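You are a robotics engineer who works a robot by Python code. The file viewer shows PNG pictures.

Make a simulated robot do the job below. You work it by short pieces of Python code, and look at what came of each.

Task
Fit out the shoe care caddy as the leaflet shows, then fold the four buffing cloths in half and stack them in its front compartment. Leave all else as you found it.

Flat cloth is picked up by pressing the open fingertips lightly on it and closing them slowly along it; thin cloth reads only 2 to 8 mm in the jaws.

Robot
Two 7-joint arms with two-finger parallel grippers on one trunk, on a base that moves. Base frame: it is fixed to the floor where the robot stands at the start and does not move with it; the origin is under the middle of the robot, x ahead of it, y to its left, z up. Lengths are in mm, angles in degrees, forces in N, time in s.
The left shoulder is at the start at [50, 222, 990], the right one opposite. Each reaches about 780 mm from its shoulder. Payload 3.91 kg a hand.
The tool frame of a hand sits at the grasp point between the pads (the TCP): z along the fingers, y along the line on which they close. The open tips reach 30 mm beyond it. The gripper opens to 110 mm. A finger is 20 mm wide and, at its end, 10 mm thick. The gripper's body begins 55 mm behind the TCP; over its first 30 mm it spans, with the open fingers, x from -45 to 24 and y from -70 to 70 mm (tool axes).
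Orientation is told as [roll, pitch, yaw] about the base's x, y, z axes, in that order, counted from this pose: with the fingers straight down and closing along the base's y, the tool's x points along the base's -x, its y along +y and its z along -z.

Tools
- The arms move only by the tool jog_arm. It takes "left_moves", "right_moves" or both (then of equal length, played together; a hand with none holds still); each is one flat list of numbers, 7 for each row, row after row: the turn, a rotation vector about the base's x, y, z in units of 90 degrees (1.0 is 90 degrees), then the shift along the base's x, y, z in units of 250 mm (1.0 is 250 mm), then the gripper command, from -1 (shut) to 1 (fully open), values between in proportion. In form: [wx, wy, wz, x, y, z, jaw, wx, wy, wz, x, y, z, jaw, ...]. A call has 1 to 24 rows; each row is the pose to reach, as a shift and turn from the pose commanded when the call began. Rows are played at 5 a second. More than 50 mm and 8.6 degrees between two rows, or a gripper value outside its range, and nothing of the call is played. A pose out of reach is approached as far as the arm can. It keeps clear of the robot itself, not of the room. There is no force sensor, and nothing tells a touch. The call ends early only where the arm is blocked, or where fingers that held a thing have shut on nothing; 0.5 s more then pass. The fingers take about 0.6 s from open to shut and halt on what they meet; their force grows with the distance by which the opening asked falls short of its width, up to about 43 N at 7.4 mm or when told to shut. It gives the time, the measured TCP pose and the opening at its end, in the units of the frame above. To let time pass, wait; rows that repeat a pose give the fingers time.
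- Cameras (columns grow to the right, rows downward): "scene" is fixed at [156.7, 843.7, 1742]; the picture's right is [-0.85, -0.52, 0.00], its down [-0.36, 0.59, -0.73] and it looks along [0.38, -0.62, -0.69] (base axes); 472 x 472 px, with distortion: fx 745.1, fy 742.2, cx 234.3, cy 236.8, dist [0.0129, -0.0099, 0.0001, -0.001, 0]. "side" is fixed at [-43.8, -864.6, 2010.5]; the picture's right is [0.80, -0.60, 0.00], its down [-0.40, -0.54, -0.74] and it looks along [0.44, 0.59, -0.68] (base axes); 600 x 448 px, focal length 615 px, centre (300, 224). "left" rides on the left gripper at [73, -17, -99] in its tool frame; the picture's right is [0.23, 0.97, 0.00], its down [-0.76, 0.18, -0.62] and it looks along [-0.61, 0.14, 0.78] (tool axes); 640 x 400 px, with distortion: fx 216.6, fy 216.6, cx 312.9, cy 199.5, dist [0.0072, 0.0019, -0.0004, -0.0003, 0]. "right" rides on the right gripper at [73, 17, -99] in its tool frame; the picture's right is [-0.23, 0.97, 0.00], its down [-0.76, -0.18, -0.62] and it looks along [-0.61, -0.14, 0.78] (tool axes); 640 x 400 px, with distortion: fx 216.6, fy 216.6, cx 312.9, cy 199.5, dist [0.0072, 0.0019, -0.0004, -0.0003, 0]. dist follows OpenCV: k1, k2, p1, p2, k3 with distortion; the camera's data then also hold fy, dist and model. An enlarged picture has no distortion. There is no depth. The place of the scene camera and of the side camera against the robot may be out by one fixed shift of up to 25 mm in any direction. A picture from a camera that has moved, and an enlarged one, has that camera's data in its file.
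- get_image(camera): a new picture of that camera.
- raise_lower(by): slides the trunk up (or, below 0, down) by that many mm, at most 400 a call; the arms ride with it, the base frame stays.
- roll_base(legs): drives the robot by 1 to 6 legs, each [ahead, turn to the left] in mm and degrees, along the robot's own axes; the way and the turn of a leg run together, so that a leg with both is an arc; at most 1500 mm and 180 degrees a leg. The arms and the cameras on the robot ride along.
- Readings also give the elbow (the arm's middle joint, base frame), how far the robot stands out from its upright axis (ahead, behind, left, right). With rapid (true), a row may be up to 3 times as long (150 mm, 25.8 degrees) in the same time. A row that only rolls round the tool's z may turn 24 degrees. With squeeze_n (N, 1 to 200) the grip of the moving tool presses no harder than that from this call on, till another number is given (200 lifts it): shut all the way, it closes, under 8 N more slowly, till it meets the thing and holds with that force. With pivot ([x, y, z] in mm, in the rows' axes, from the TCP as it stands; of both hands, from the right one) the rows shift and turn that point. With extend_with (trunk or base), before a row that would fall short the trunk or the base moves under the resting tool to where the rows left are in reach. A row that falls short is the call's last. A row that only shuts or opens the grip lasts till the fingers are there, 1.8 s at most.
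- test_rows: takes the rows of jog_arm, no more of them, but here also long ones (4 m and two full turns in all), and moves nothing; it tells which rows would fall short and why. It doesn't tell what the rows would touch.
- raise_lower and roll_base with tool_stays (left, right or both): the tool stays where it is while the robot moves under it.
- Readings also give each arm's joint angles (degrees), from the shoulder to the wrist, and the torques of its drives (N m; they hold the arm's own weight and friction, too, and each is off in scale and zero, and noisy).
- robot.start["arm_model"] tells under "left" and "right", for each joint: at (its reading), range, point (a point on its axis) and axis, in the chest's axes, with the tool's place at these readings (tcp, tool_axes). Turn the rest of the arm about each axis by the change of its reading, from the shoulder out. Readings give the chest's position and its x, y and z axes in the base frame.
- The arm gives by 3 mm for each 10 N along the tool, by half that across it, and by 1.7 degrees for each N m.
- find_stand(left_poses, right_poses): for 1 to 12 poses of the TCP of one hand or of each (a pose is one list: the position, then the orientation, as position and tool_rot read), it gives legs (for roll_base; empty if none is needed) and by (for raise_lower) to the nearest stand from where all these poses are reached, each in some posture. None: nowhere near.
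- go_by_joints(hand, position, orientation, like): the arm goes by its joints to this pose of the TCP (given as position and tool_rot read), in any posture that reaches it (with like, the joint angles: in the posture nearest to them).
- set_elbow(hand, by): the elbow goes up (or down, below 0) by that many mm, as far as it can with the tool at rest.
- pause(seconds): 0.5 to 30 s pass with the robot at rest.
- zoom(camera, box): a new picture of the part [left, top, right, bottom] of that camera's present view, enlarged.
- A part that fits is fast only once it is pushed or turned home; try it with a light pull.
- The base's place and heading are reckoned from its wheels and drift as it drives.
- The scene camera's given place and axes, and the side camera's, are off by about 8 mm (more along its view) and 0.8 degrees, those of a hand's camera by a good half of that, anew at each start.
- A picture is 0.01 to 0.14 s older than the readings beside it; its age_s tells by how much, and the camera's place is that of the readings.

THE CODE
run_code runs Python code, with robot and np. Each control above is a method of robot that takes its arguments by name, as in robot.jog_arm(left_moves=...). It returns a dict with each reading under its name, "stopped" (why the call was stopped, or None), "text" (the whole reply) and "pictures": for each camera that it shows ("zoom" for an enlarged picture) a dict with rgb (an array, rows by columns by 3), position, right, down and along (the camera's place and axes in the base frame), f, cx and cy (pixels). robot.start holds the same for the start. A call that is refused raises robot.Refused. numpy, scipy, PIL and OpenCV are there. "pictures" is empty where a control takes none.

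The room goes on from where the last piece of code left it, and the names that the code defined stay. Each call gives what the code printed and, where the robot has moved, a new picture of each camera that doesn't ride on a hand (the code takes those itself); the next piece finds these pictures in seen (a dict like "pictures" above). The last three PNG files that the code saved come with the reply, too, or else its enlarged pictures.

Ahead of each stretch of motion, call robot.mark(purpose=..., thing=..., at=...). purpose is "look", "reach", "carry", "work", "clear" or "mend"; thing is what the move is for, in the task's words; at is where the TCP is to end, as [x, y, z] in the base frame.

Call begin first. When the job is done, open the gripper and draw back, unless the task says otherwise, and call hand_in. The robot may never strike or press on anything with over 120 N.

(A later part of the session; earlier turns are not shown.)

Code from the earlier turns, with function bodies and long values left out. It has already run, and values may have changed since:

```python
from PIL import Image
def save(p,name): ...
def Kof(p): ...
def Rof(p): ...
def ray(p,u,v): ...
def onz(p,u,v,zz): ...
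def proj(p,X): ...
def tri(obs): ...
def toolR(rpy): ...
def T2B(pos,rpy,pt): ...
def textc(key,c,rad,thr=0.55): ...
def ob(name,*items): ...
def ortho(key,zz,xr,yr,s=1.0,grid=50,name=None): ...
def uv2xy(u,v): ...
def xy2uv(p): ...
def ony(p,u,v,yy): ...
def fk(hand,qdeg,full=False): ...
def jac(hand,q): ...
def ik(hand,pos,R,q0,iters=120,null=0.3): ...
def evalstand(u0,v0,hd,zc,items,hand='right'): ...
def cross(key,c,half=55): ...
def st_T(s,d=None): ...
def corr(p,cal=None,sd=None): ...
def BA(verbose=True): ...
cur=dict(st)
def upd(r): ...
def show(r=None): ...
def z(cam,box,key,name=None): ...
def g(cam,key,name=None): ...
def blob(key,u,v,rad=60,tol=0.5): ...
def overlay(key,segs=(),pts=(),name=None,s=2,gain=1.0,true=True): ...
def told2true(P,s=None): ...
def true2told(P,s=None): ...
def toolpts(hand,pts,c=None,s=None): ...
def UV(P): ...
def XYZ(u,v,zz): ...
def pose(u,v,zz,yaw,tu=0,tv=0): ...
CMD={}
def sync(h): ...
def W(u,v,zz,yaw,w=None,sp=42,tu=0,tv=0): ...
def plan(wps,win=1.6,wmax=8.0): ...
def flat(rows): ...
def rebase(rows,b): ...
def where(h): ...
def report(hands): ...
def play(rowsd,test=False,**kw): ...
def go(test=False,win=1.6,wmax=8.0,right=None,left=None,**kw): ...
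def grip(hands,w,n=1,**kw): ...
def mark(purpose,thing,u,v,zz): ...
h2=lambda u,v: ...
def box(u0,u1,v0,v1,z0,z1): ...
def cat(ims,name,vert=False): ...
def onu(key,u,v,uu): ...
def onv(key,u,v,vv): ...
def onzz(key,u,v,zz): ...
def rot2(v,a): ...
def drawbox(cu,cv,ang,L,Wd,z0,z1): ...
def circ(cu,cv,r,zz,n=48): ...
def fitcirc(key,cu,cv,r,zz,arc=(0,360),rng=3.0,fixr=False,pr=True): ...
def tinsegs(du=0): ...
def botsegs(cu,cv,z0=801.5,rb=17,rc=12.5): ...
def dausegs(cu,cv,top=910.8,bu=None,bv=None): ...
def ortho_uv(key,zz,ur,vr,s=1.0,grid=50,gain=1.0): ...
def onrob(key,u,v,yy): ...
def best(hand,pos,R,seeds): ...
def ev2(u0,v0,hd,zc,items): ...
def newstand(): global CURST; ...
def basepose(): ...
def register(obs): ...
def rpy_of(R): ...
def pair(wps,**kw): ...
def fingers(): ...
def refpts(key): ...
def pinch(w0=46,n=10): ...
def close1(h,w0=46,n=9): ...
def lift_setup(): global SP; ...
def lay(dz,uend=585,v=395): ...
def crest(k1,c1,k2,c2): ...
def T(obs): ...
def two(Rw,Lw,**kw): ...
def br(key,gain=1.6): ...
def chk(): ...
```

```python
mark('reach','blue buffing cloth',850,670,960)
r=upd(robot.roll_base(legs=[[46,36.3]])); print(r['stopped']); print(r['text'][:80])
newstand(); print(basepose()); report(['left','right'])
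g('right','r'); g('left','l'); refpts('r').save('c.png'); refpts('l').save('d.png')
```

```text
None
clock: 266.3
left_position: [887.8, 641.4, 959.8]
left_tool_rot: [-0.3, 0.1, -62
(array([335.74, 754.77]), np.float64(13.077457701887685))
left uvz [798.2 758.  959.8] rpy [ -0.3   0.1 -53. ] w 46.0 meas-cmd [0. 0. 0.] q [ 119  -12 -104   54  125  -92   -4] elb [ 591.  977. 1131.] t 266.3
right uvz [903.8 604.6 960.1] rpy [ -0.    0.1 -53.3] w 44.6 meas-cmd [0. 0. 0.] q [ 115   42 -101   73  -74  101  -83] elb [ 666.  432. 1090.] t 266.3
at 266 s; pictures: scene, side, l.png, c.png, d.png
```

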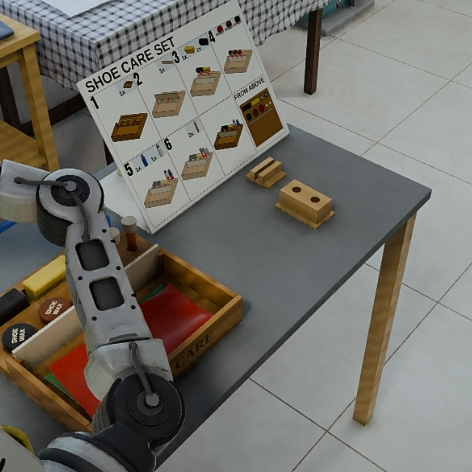

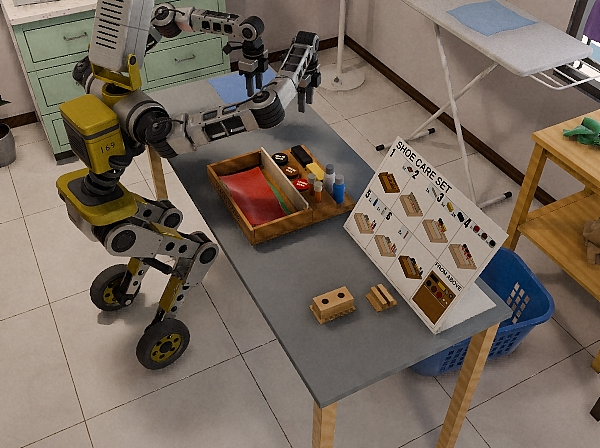

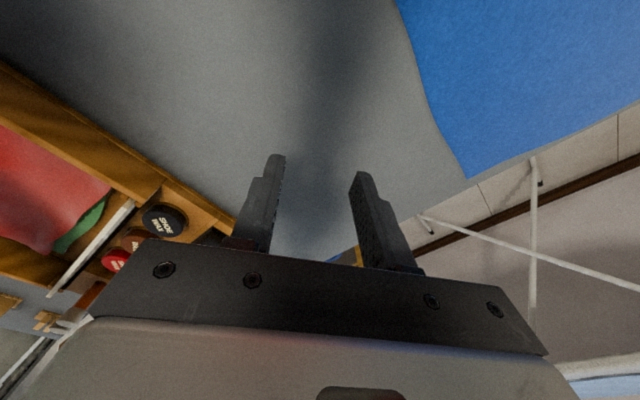

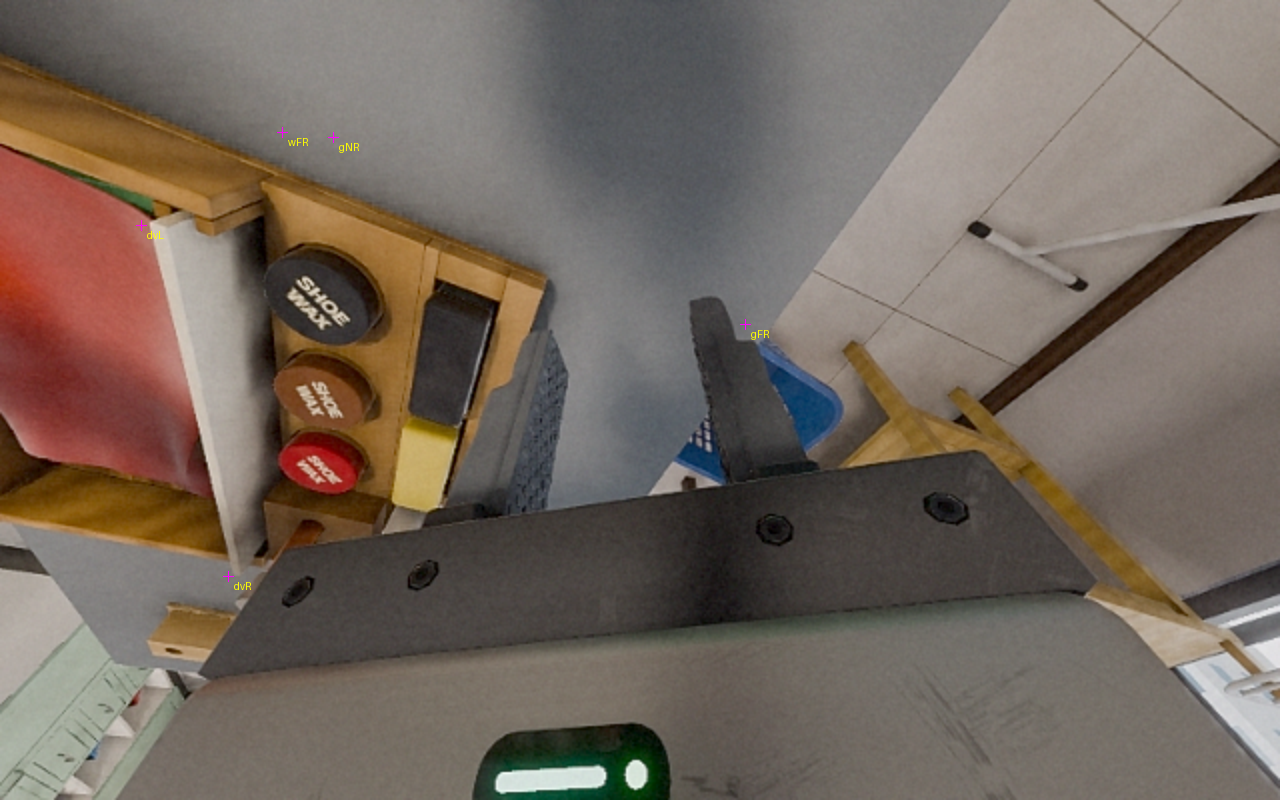

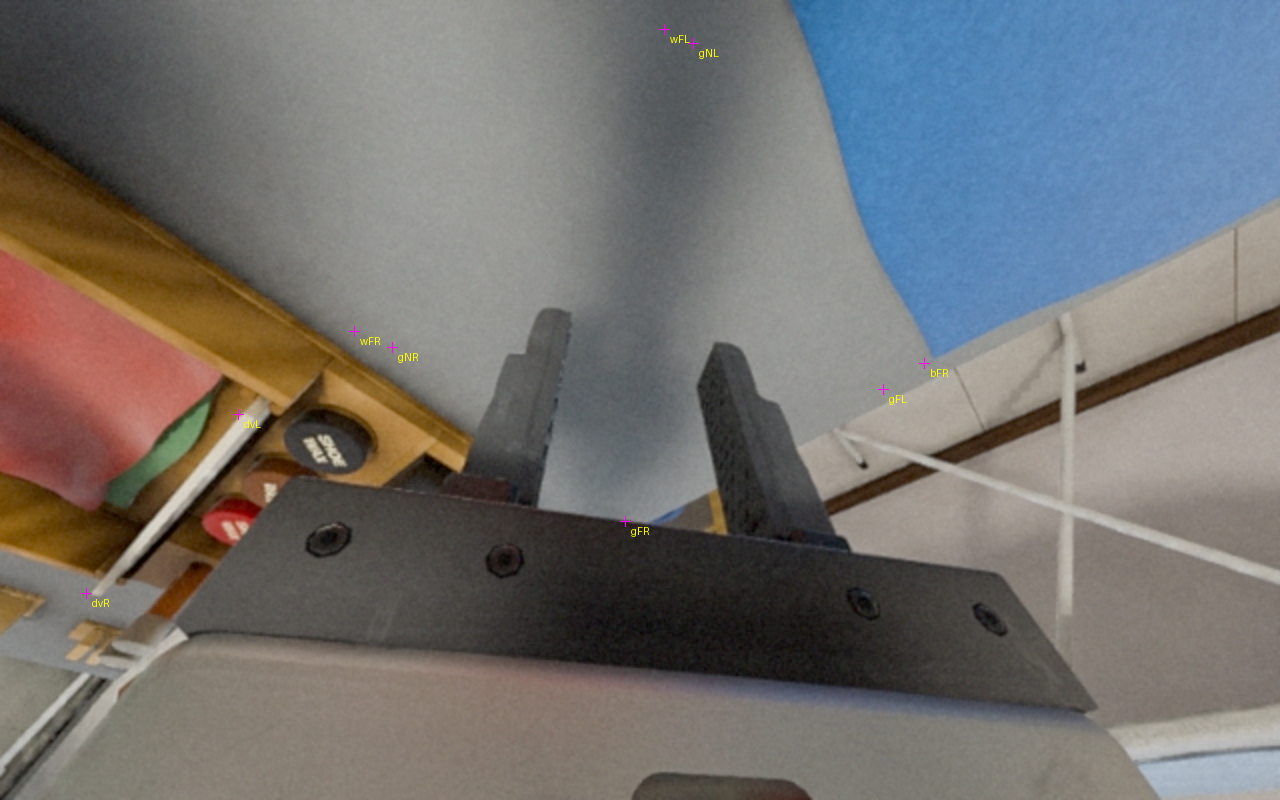

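```python
register([('dvL','r',155/2,225/2),('dvR','r',234/2,571/2),('bFR','l',933/2,358/2)])
for h in('left','right'): sync(h)
SP=186
rows=pair([(850,860,955,12,40,dict(w=46)),(880,981,935,-2.3,36),(881,981,905,-2.3,20)],win=2.0)
play(rows,test=True)
rows2=pair([(850,860,955,12,40,dict(w=46)),(880,981,935,-2.3,36),(881,981,905,-2.3,20),(881,981,827,-2.3,20)],win=2.0)
play(rows2,test=True)
```

```text
stand 8 [ 11.   -18.37   1.28] -> [  9.51 -18.91   0.78] res [ 2. -2. -0.  6. -1. -1.]
(array([334.35, 754.02]), np.float64(12.577213282831753))
13 rows; every row is in reach
17 rows; every row is in reach
at 266 s; pictures: scene, side
```

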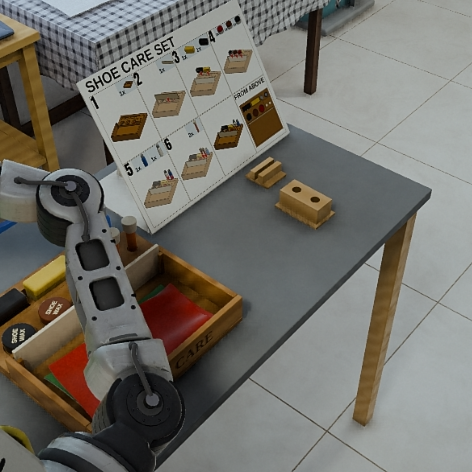

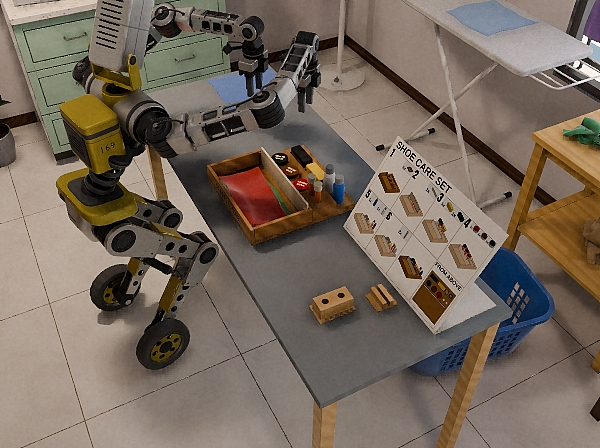

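```python
mark('reach','blue buffing cloth',881,981,905)
play(rows)
g('left','l'); g('right','r')
cat([overlay('l',s=1,gain=1.3),overlay('r',s=1,gain=1.3)],'c.png')
cat([ortho_uv('l',802,(720,1040),(820,1150),2,gain=1.3),ortho_uv('r',802,(720,1040),(820,1150),2,gain=1.3)],'d.png')
```

```text
NOTE ["left joints allow a turn about the tool's z of: [90.0, -260.0]", "right joints allow a turn about the tool's z of: [210.0, -140.0]"]
left uvz [ 884.4 1073.7  904.6] rpy [  0.1   0.1 -92.1] w 46.0 meas-cmd [-0.3  0.2 -0.4] q [ 106   15 -106   40  109  -94  -82] elb [ 591. 1119. 1068.] t 269.2
right uvz [877.5 887.1 904.8] rpy [  0.   -0.1 -92.1] w 44.6 meas-cmd [ 0.2 -0.2 -0.2] q [ 105   -6 -101   38  -71   94  -32] elb [ 687.  673. 1068.] t 269.2
at 269 s; pictures: scene, side, r.png, c.png, d.png
```

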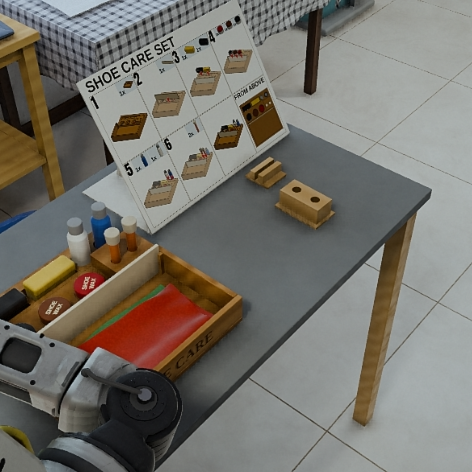

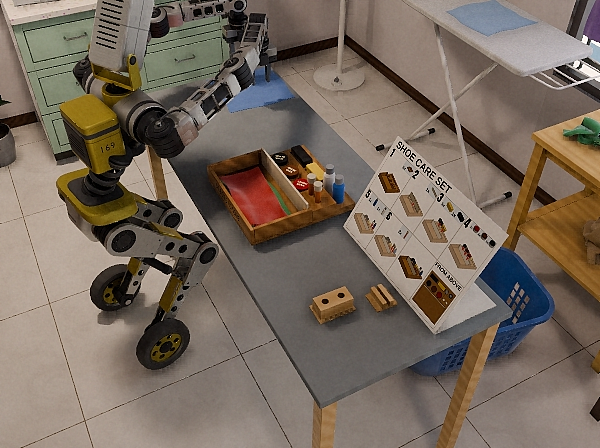

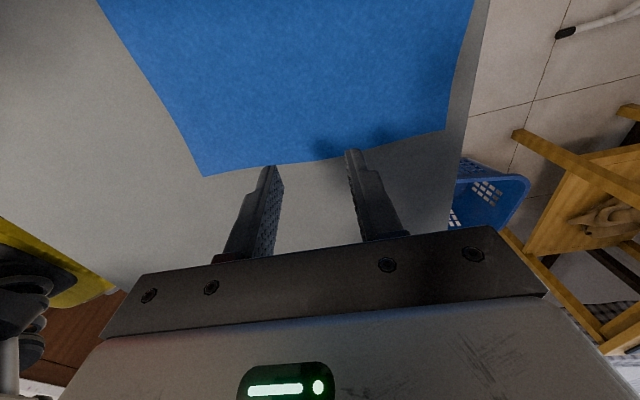

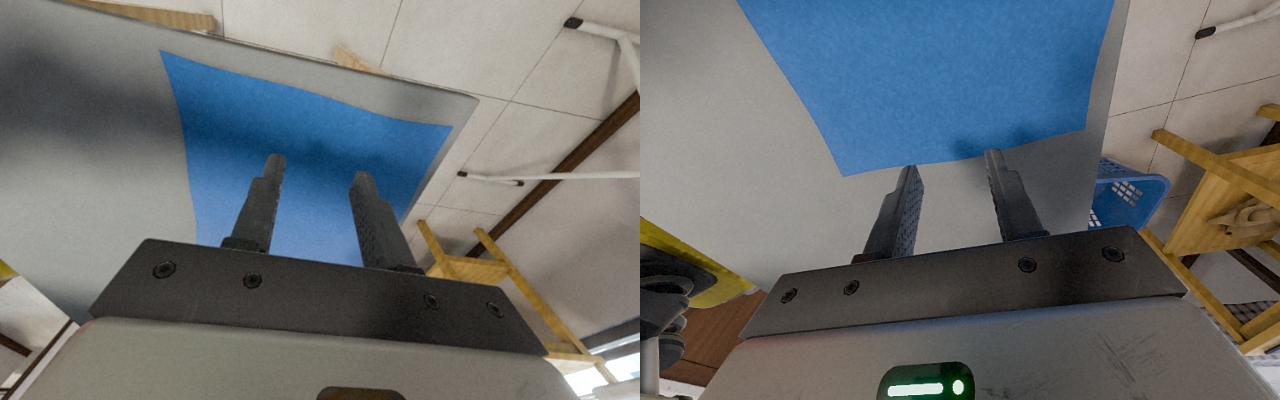

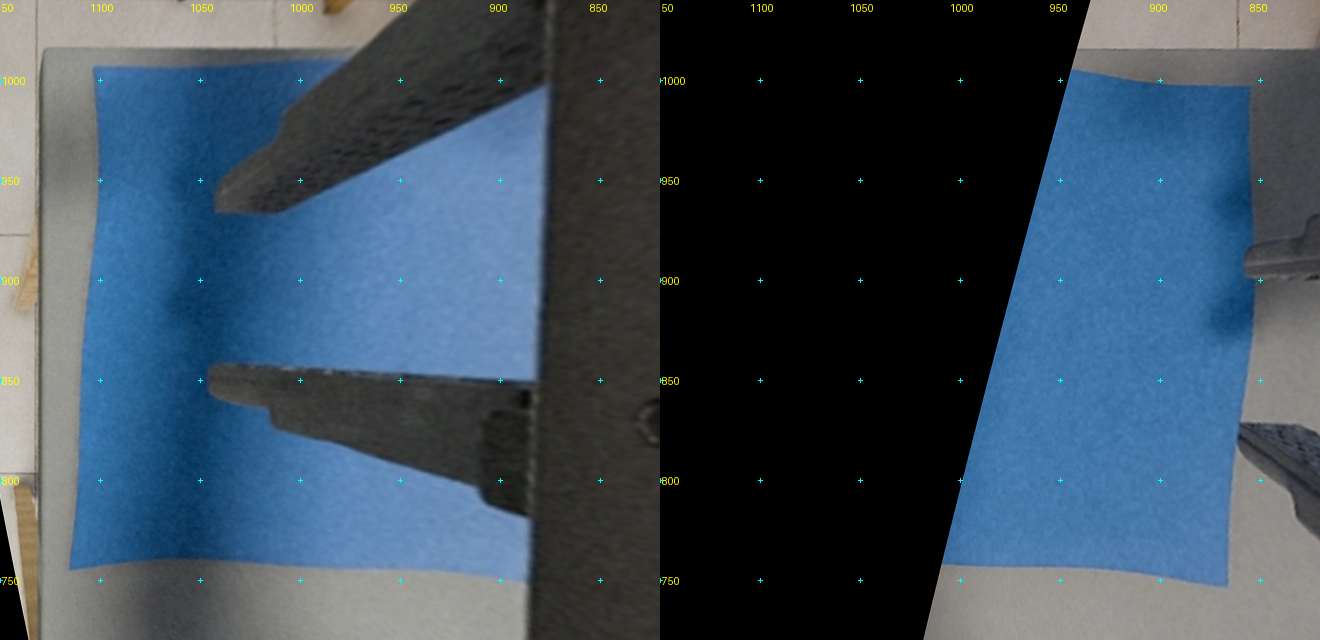

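```python
mark('reach','blue buffing cloth',875.3,888.5,828)
go(right=[W(875.3,888.5,842,-92.5,sp=30),W(875.3,888.5,828,-92.5,sp=9)],left=[W(883.5,1074.3,848,-92.5,sp=30),W(883.5,1074.3,838,-92.5,sp=9)],win=1.2)
play({'right':np.array([[0,0,0,0,0,0,w] for w in (41,36,31,26,22)],float)})
g('left','l'); g('right','r')
cat([overlay('l',s=1,gain=1.3),overlay('r',s=1,gain=1.3)],'c.png')
cat([ortho_uv('l',802,(720,1040),(820,1150),2,gain=1.3),ortho_uv('r',802,(720,1040),(820,1150),2,gain=1.3)],'d.png')
```

```text
NOTE ["left joints allow a turn about the tool's z of: [90.0, -260.0]", "right joints allow a turn about the tool's z of: [200.0, -140.0]"]
right uvz [875.4 888.3 831.4] rpy [  0.1  -0.1 -92.5] w 44.6 meas-cmd [ 0.  -0.2  3.4] q [  98   -3 -104   45  -74   86  -28] elb [ 697.  664. 1034.] t 270.5
left uvz [ 882.7 1074.9  838. ] rpy [  0.3   0.1 -92.5] w 46.0 meas-cmd [-0.8  0.6  0. ] q [ 101   18 -109   46  108  -86  -80] elb [ 590. 1133. 1042.] t 270.5
NOTE ["right joints allow a turn about the tool's z of: [200.0, -140.0]"]
right uvz [874.4 888.8 831.4] rpy [  0.1  -0.1 -92.6] w 21.2 meas-cmd [-0.9  0.3  3.4] q [  99   -3 -104   45  -74   86  -28] elb [ 697.  664. 1034.] t 272.7
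at 273 s; pictures: scene, side, r.png, c.png, d.png
```

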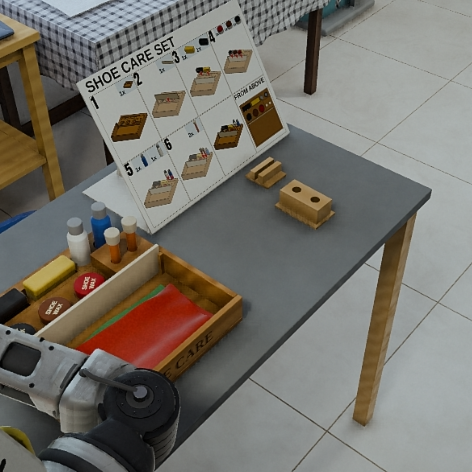

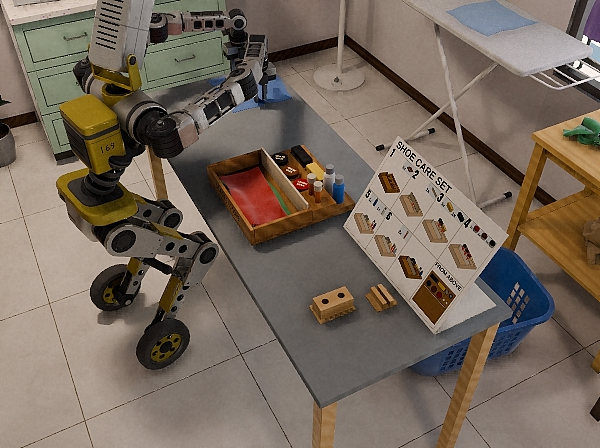

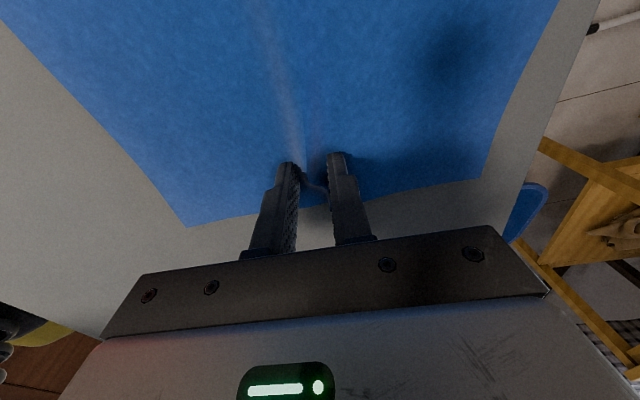

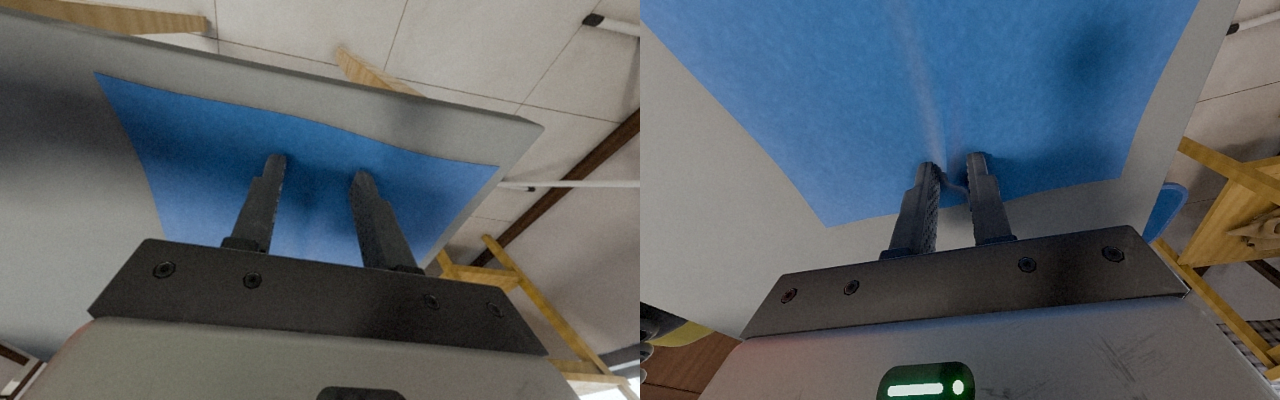

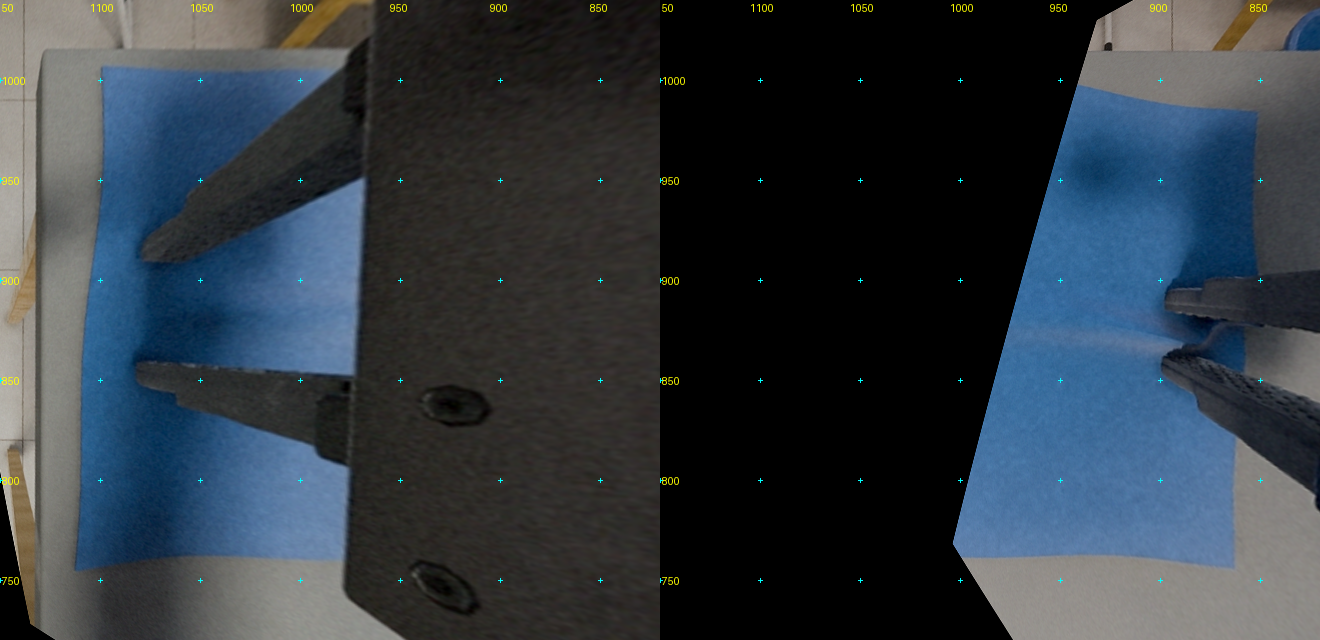

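```python
z('right',[260,130,370,225],'g'); br('g',1.7).save('c.png')
```

```text
at 273 s; pictures: g.png, c.png
```

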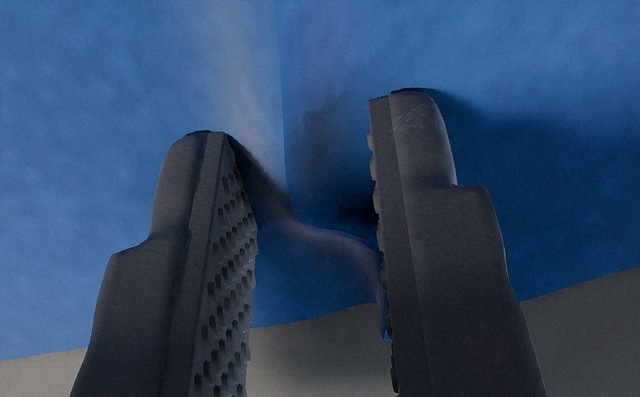

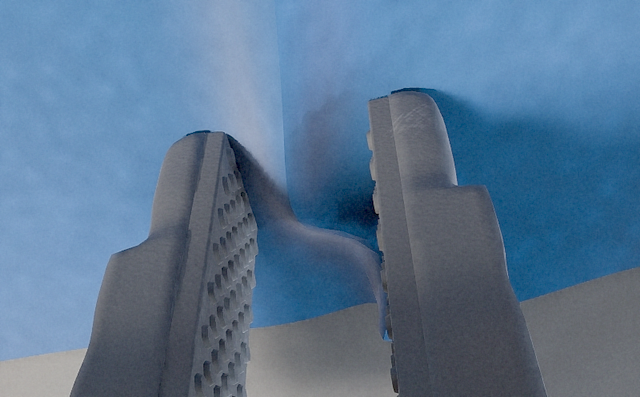

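```python
P,_=where('right'); un,uf=P[0]-10.6,P[0]+10.6
for nm,(x,y) in (('A',(286,170)),('A2',(279,40)),('jog0',(298,222)),('jog1',(365,245)),('B',(382,300))):
    for zz in (812,816,820,824):
        X=onzz('g',x,y,zz); a=np.hypot(X[0]-un,zz-802); b=np.hypot(uf-X[0],zz-802); print(nm,X.round(1),'a %.1f b %.1f sum %.1f'%(a,b,a+b))
ortho_uv('r',812,(820,940),(840,1000),5,gain=1.6,grid=10).save('c.png')
ortho_uv('l',806,(820,940),(960,1120),5,gain=1.6,grid=10).save('d.png')
```

```text
A [871.6 894.9 812. ] a 12.7 b 16.7 sum 29.4
A [872.3 897.3 816. ] a 16.4 b 18.9 sum 35.3
A [873.1 899.6 820. ] a 20.3 b 21.6 sum 41.8
A [873.9 901.9 824. ] a 24.2 b 24.6 sum 48.8
A2 [876.5 915.  812. ] a 16.2 b 13.1 sum 29.3
A2 [877.1 916.6 816. ] a 19.3 b 16.1 sum 35.4
A2 [877.7 918.3 820. ] a 22.7 b 19.4 sum 42.2
A2 [878.3 919.9 824. ] a 26.3 b 23.0 sum 49.3
jog0 [870.7 885.3 812. ] a 12.2 b 17.4 sum 29.6
jog0 [871.5 887.9 816. ] a 16.0 b 19.4 sum 35.4
jog0 [872.3 890.6 820. ] a 19.9 b 22.0 sum 41.9
jog0 [873.1 893.3 824. ] a 23.9 b 25.0 sum 48.9
jog1 [879.8 878.1 812. ] a 18.9 b 11.2 sum 30.2
jog1 [880.3 881.  816. ] a 21.7 b 14.7 sum 36.4
jog1 [880.8 883.9 820. ] a 24.8 b 18.5 sum 43.3
jog1 [881.3 886.8 824. ] a 28.1 b 22.3 sum 50.4
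B [880.  866.1 812. ] a 19.0 b 11.2 sum 30.2
B [880.4 869.4 816. ] a 21.8 b 14.7 sum 36.5
B [880.9 872.8 820. ] a 24.9 b 18.4 sum 43.3
B [881.4 876.1 824. ] a 28.2 b 22.3 sum 50.5
at 273 s; pictures: c.png, d.png
```

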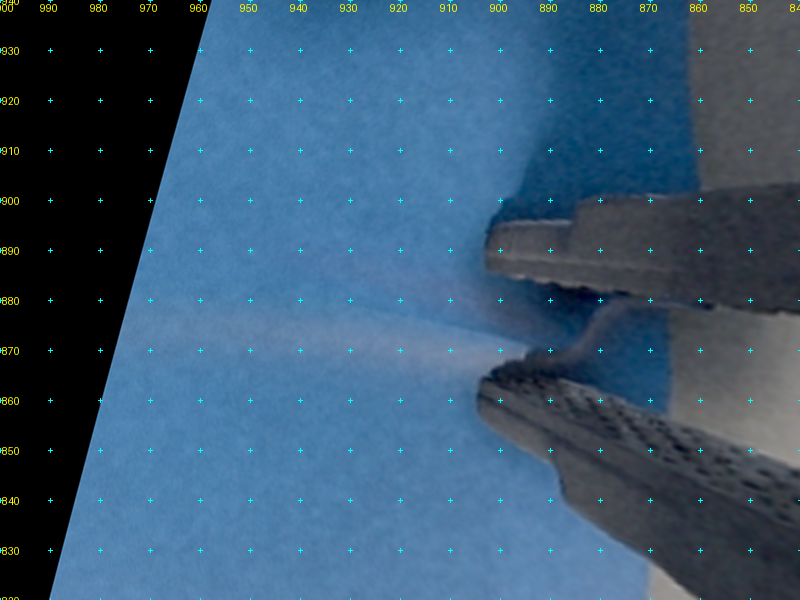

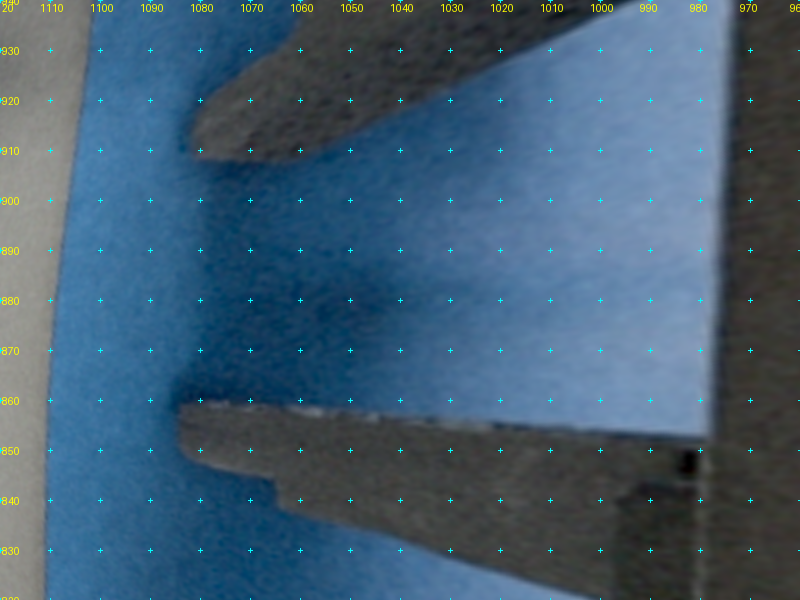

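```python
mark('reach','blue buffing cloth',883.5,1074.3,827.5)
go(left=[W(883.5,1074.3,827.5,-92.5,sp=9),dict(W(883.5,1074.3,827.5,-92.5),t=1.0),dict(W(883.5,1074.3,827.5,-92.5,w=22),t=5)],win=0.6)
g('left','l'); g('right','r')
cat([overlay('l',s=1,gain=1.3),overlay('r',s=1,gain=1.3)],'c.png')
z('left',[260,110,390,220],'g'); br('g',1.5).save('d.png')
```

```text
NOTE ["left joints allow a turn about the tool's z of: [90.0, -260.0]"]
left uvz [ 882.5 1074.1  831. ] rpy [  0.1   0.2 -92.4] w 21.6 meas-cmd [-1.  -0.1  3.5] q [ 100   18 -109   46  108  -85  -80] elb [ 591. 1132. 1038.] t 276.0
at 276 s; pictures: scene, side, c.png, g.png, d.png
```

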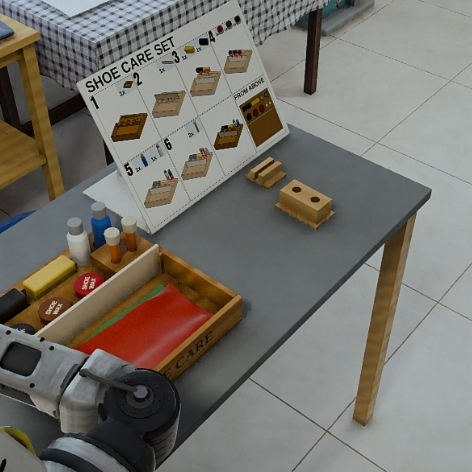

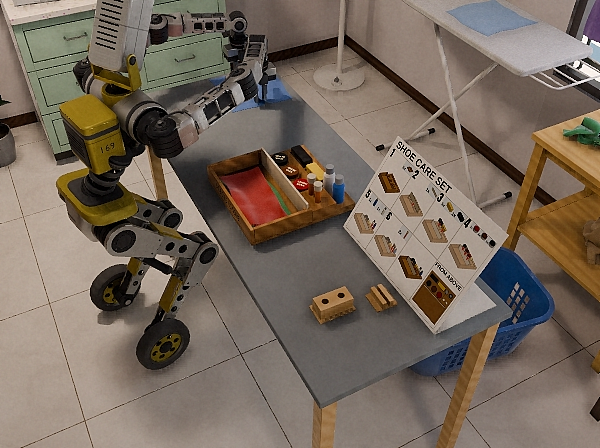

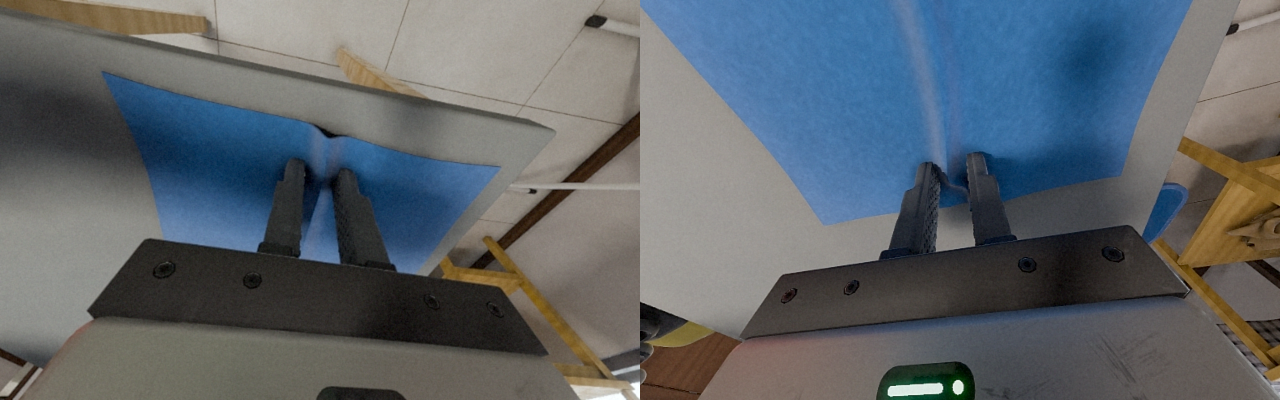

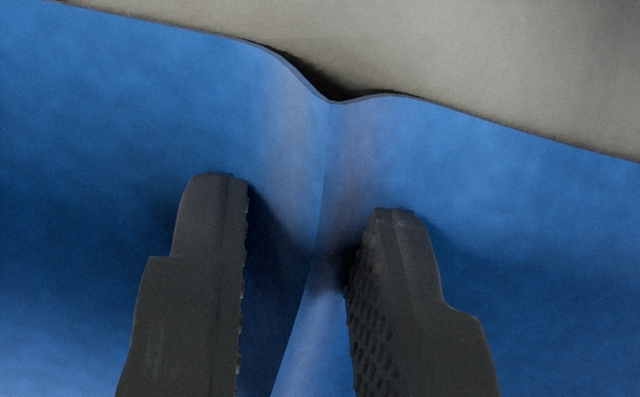

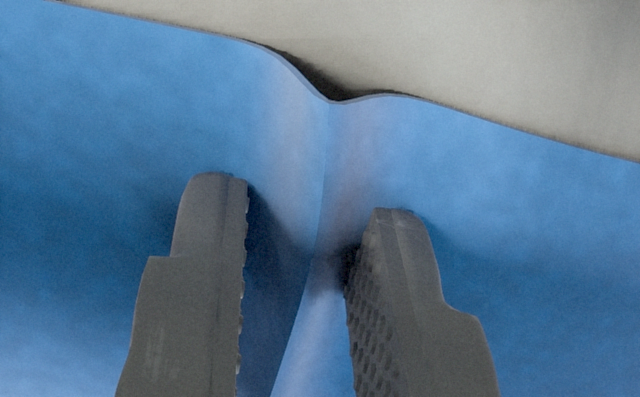

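```python
rows_=np.array([[0,0,0,0,0,0,w] for w in (17,12,7,3,0,0)],float)
r=play({'right':rows_,'left':rows_.copy()})
if r['stopped']:
    todo=[h for h in('left','right') if cur[h+'_width']>3.5]
    if todo:
        d_={}
        for h in todo:
            w0=cur[h+'_width']; CMD[h][2]=w0; d_[h]=np.array([[0,0,0,0,0,-1.5,w] for w in list(np.linspace(w0,0,4)[1:])+[0]],float)
        play(d_)
g('left','l'); g('right','r')
cat([overlay('l',s=1,gain=1.3),overlay('r',s=1,gain=1.3)],'c.png')
cat([ortho_uv('l',802,(720,1040),(820,1150),2,gain=1.3),ortho_uv('r',802,(720,1040),(820,1150),2,gain=1.3)],'d.png')
```

```text
NOTE ["left joints allow a turn about the tool's z of: [90.0, -260.0]", "right joints allow a turn about the tool's z of: [200.0, -140.0]", 'stopped in row 4 (right hand): the held thing left the tool; the commanded pose is now the measured one']
STOPPED stopped in row 4 (right hand): the held thing left the tool; the commanded pose is now the measured one
right uvz [874.8 889.1 831.5] rpy [  0.1   0.  -92.6] w 3.2 meas-cmd [0. 0. 0.] q [  99   -3 -104   45  -74   86  -28] elb [ 697.  664. 1034.] t 278.5
left uvz [ 883.3 1074.3  831.2] rpy [  0.   -0.1 -92.4] w 3.0 meas-cmd [0. 0. 0.] q [ 100   18 -109   45  108  -86  -80] elb [ 591. 1132. 1037.] t 278.5
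at 279 s; pictures: scene, side, r.png, c.png, d.png
```

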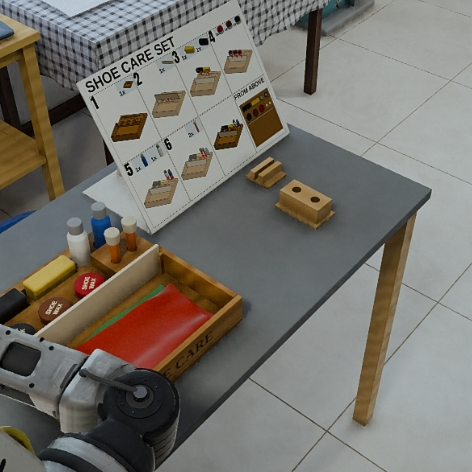

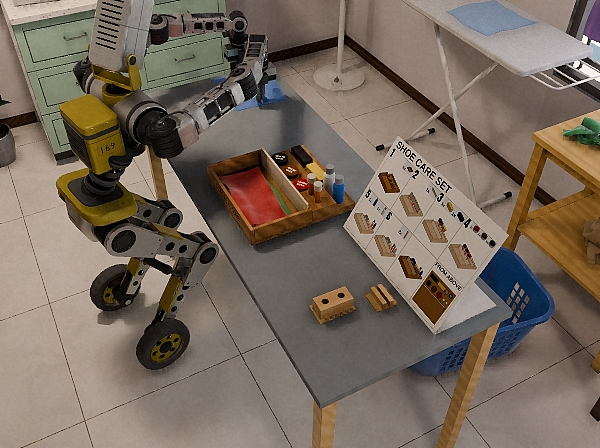

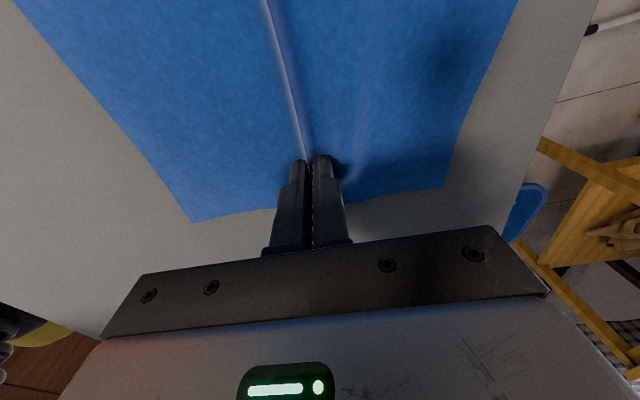

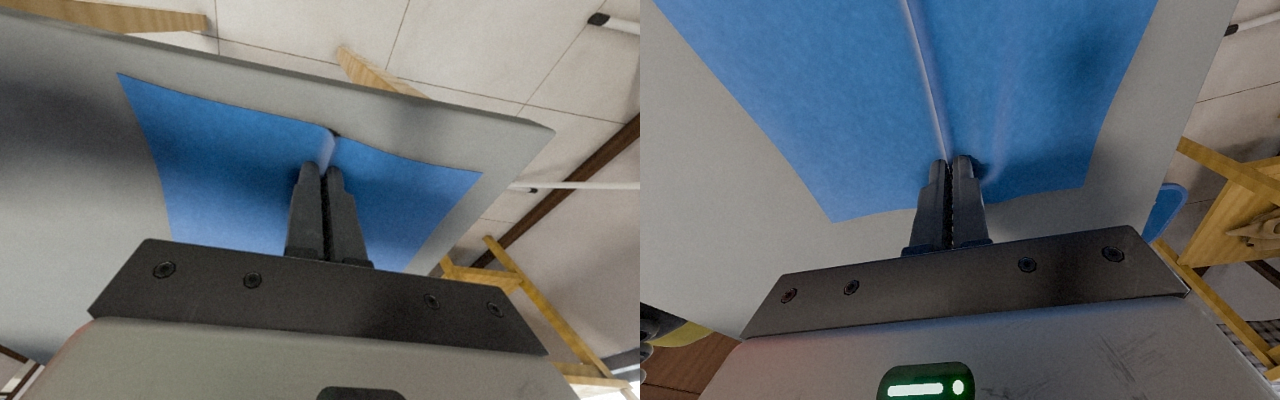

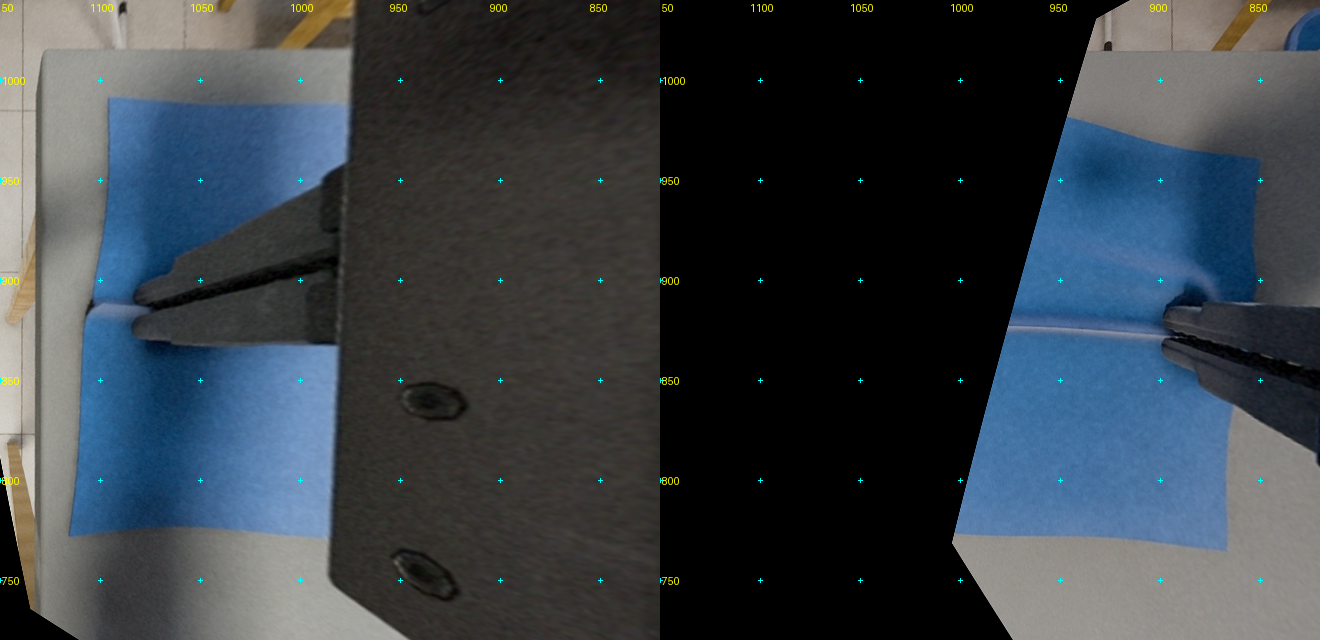

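```python
z('right',[265,120,405,215],'g'); br('g',1.7).save('c.png'); z('side',[240,75,290,112],'h'); br('h',1.4).save('d.png')
```

```text
at 279 s; pictures: c.png, h.png, d.png
```

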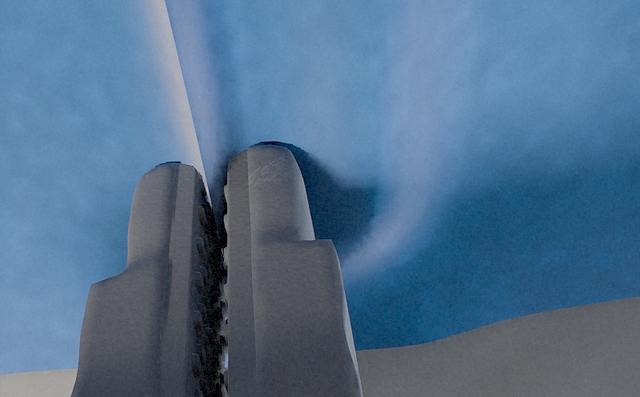

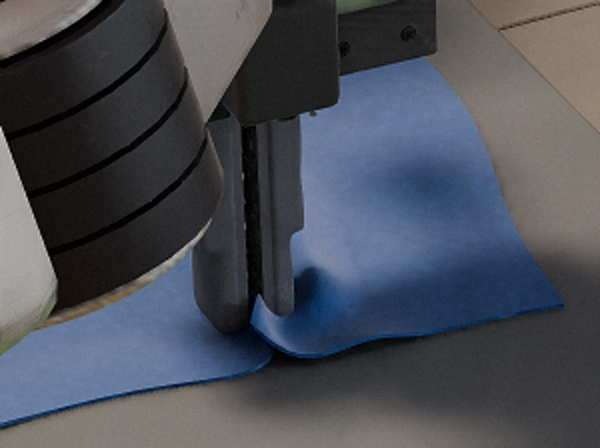

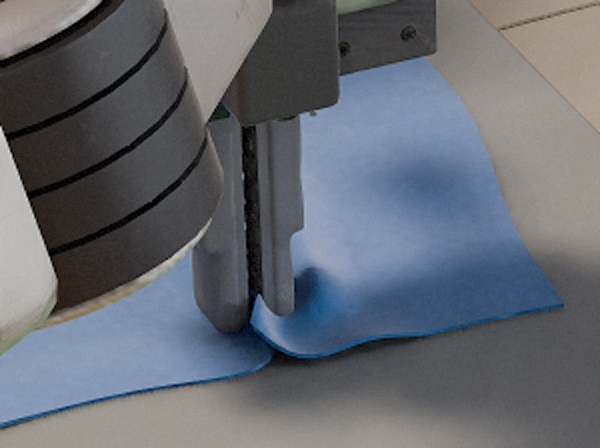

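```python
for h in('left','right'): CMD[h][2]=0.
rows=plan({'right':[dict(W(874.8,889,834.5,-92.5,w=17,sp=8),t=2.5),W(875.8,902,835,-92.5,sp=5),W(875.8,902,832.5,-92.5,sp=4)]},win=0.6)
t=robot.test_rows(right_moves=flat(rows['right']))['text']; print(t)
if 'every row is in reach' in t:
    mark('mend','blue buffing cloth (clean pinch)',875.8,902,832.5)
    play(rows); report(['left'])
    z('right',[235,100,405,215],'g'); br('g',1.7).save('c.png'); z('side',[240,75,290,112],'h'); br('h',1.4).save('d.png')
```

```text
every row is in reach
NOTE ["right joints allow a turn about the tool's z of: [200.0, -140.0]"]
right uvz [876.2 902.5 832.6] rpy [  0.1   0.  -92.6] w 16.3 meas-cmd [0.4 0.5 0.1] q [  98   -7 -103   38  -74   87  -30] elb [ 691.  683. 1030.] t 280.3
left uvz [ 883.4 1074.4  831.2] rpy [  0.1  -0.1 -92.4] w 3.0 meas-cmd [0.1 0.1 0. ] q [ 100   18 -109   45  108  -86  -80] elb [ 591. 1132. 1037.] t 280.3
at 280 s; pictures: scene, side, c.png, h.png, d.png
```

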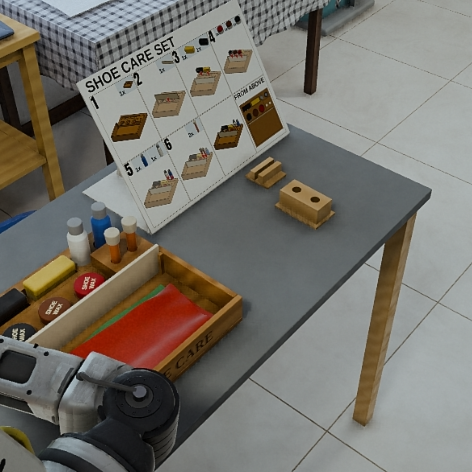

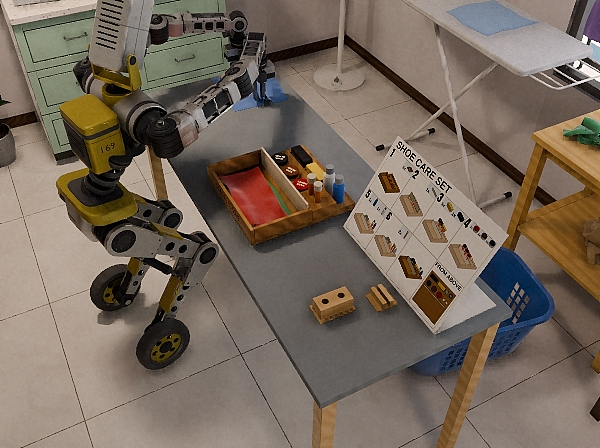

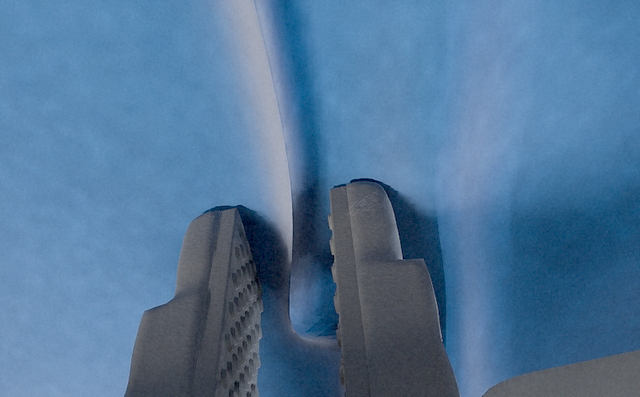

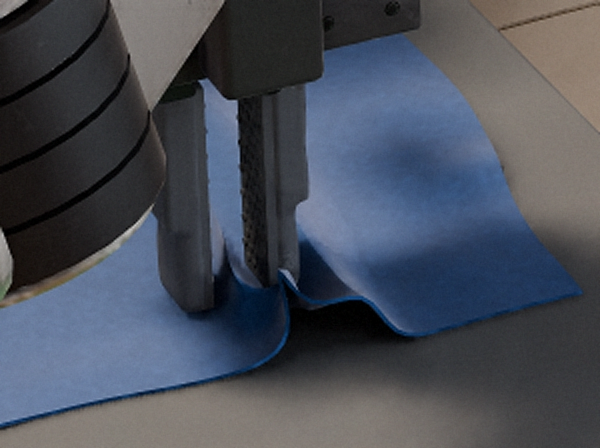

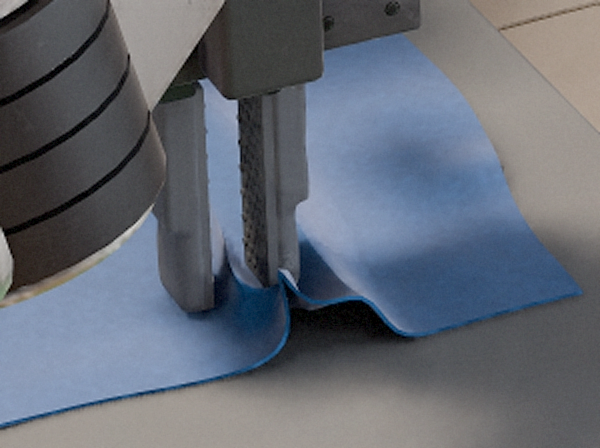

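```python
mark('reach','blue buffing cloth',875.8,902,832.5)
r=play({'right':np.array([[0,0,0,0,0,0,w] for w in (11,5,0,0)],float),'left':np.array([[0,0,0,0,0,0,0]]*4,float)})
for h in('left','right'): CMD[h][2]=0.
cen,ang0=lift_setup(); print(cen,ang0,SP)
rows=pair([(cen[0],cen[1],915,ang0,22,dict(w=0)),(860,975,985,0,26),(690,850,1022,15,34)],win=2.0)
play(rows,test=True)
z('right',[235,100,405,215],'g'); br('g',1.7).save('c.png'); z('side',[240,75,290,112],'h'); br('h',1.4).save('d.png')
```

```text
NOTE ["left joints allow a turn about the tool's z of: [90.0, -260.0]", "right joints allow a turn about the tool's z of: [200.0, -140.0]"]
right uvz [875.7 902.3 831.9] rpy [  0.1   0.  -92.6] w 2.1 meas-cmd [-0.1  0.3 -0.6] q [  98   -7 -104   39  -74   87  -30] elb [ 691.  682. 1030.] t 286.5
left uvz [ 883.3 1074.4  831.1] rpy [  0.1  -0.1 -92.4] w 2.1 meas-cmd [-0.   0.1 -0.1] q [ 100   18 -109   45  108  -85  -80] elb [ 591. 1132. 1038.] t 286.5
[879.51 988.31 831.5 ] -2.51103282030797 172.27216838479782
16 rows; every row is in reach
at 287 s; pictures: scene, side, c.png, h.png, d.png
```

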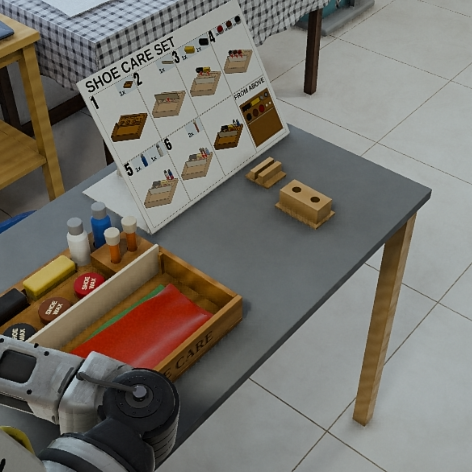

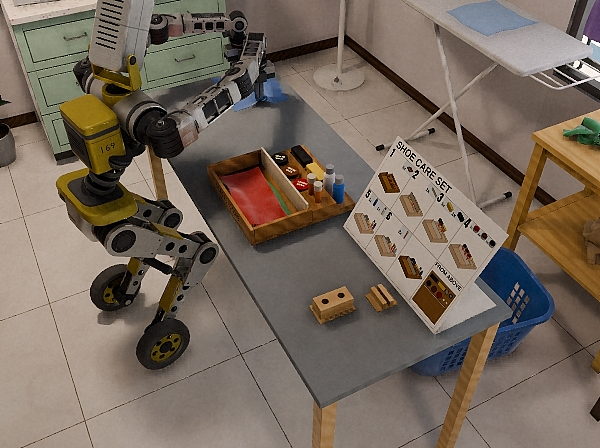

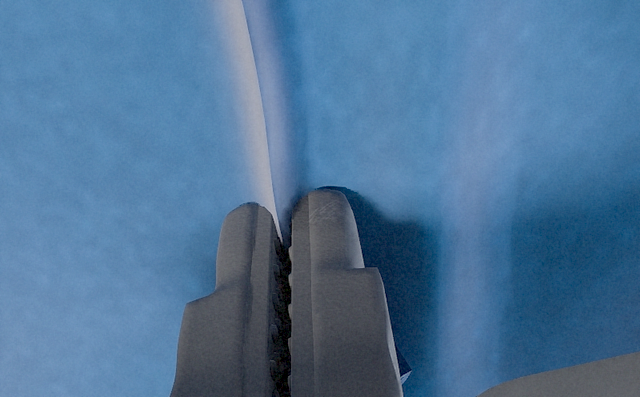

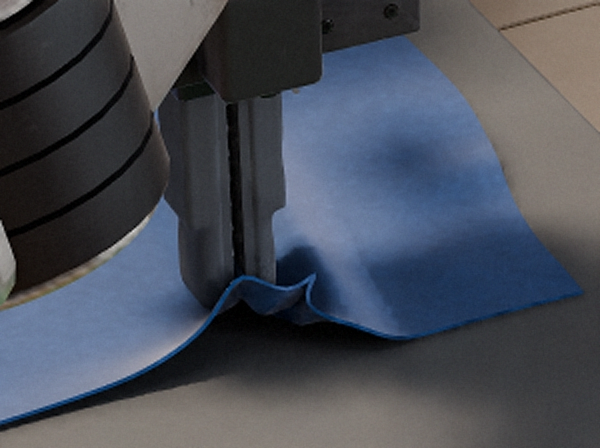

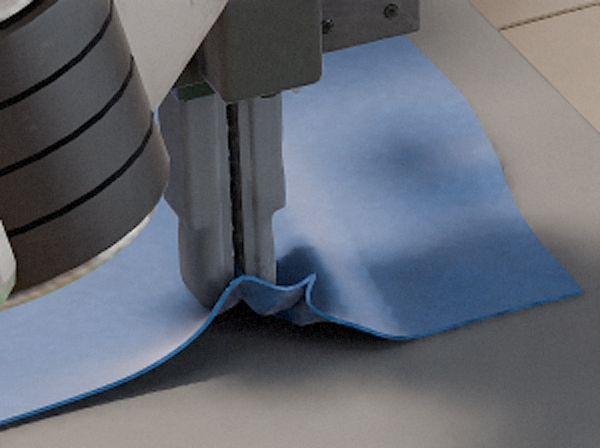

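```python
mark('work','blue buffing cloth (fold in half)',690,850,1022)
play(rows)
g('left','l'); g('right','r')
cat([overlay('l',s=1,gain=1.3),overlay('r',s=1,gain=1.3)],'c.png')
z('side',[170,40,260,130],'h'); br('h',1.4).save('d.png')
```

```text
NOTE ["left joints allow a turn about the tool's z of: [160.0, -220.0]", "right joints allow a turn about the tool's z of: [230.0, -160.0]"]
left uvz [ 667.8  933.  1021.1] rpy [  0.2   0.1 -75.1] w 2.1 meas-cmd [ 0.1  0.2 -0.9] q [ 132   31 -100  102  128  -96  -18] elb [ 491. 1177. 1171.] t 290.2
right uvz [ 712.7  766.  1021.8] rpy [ -0.1  -0.2 -75.1] w 2.1 meas-cmd [ 0.4 -0.1 -0.2] q [123  27 -88  98 -58 102 -17] elb [ 668.  500. 1144.] t 290.2
at 291 s; pictures: scene, side, c.png, h.png, d.png
```

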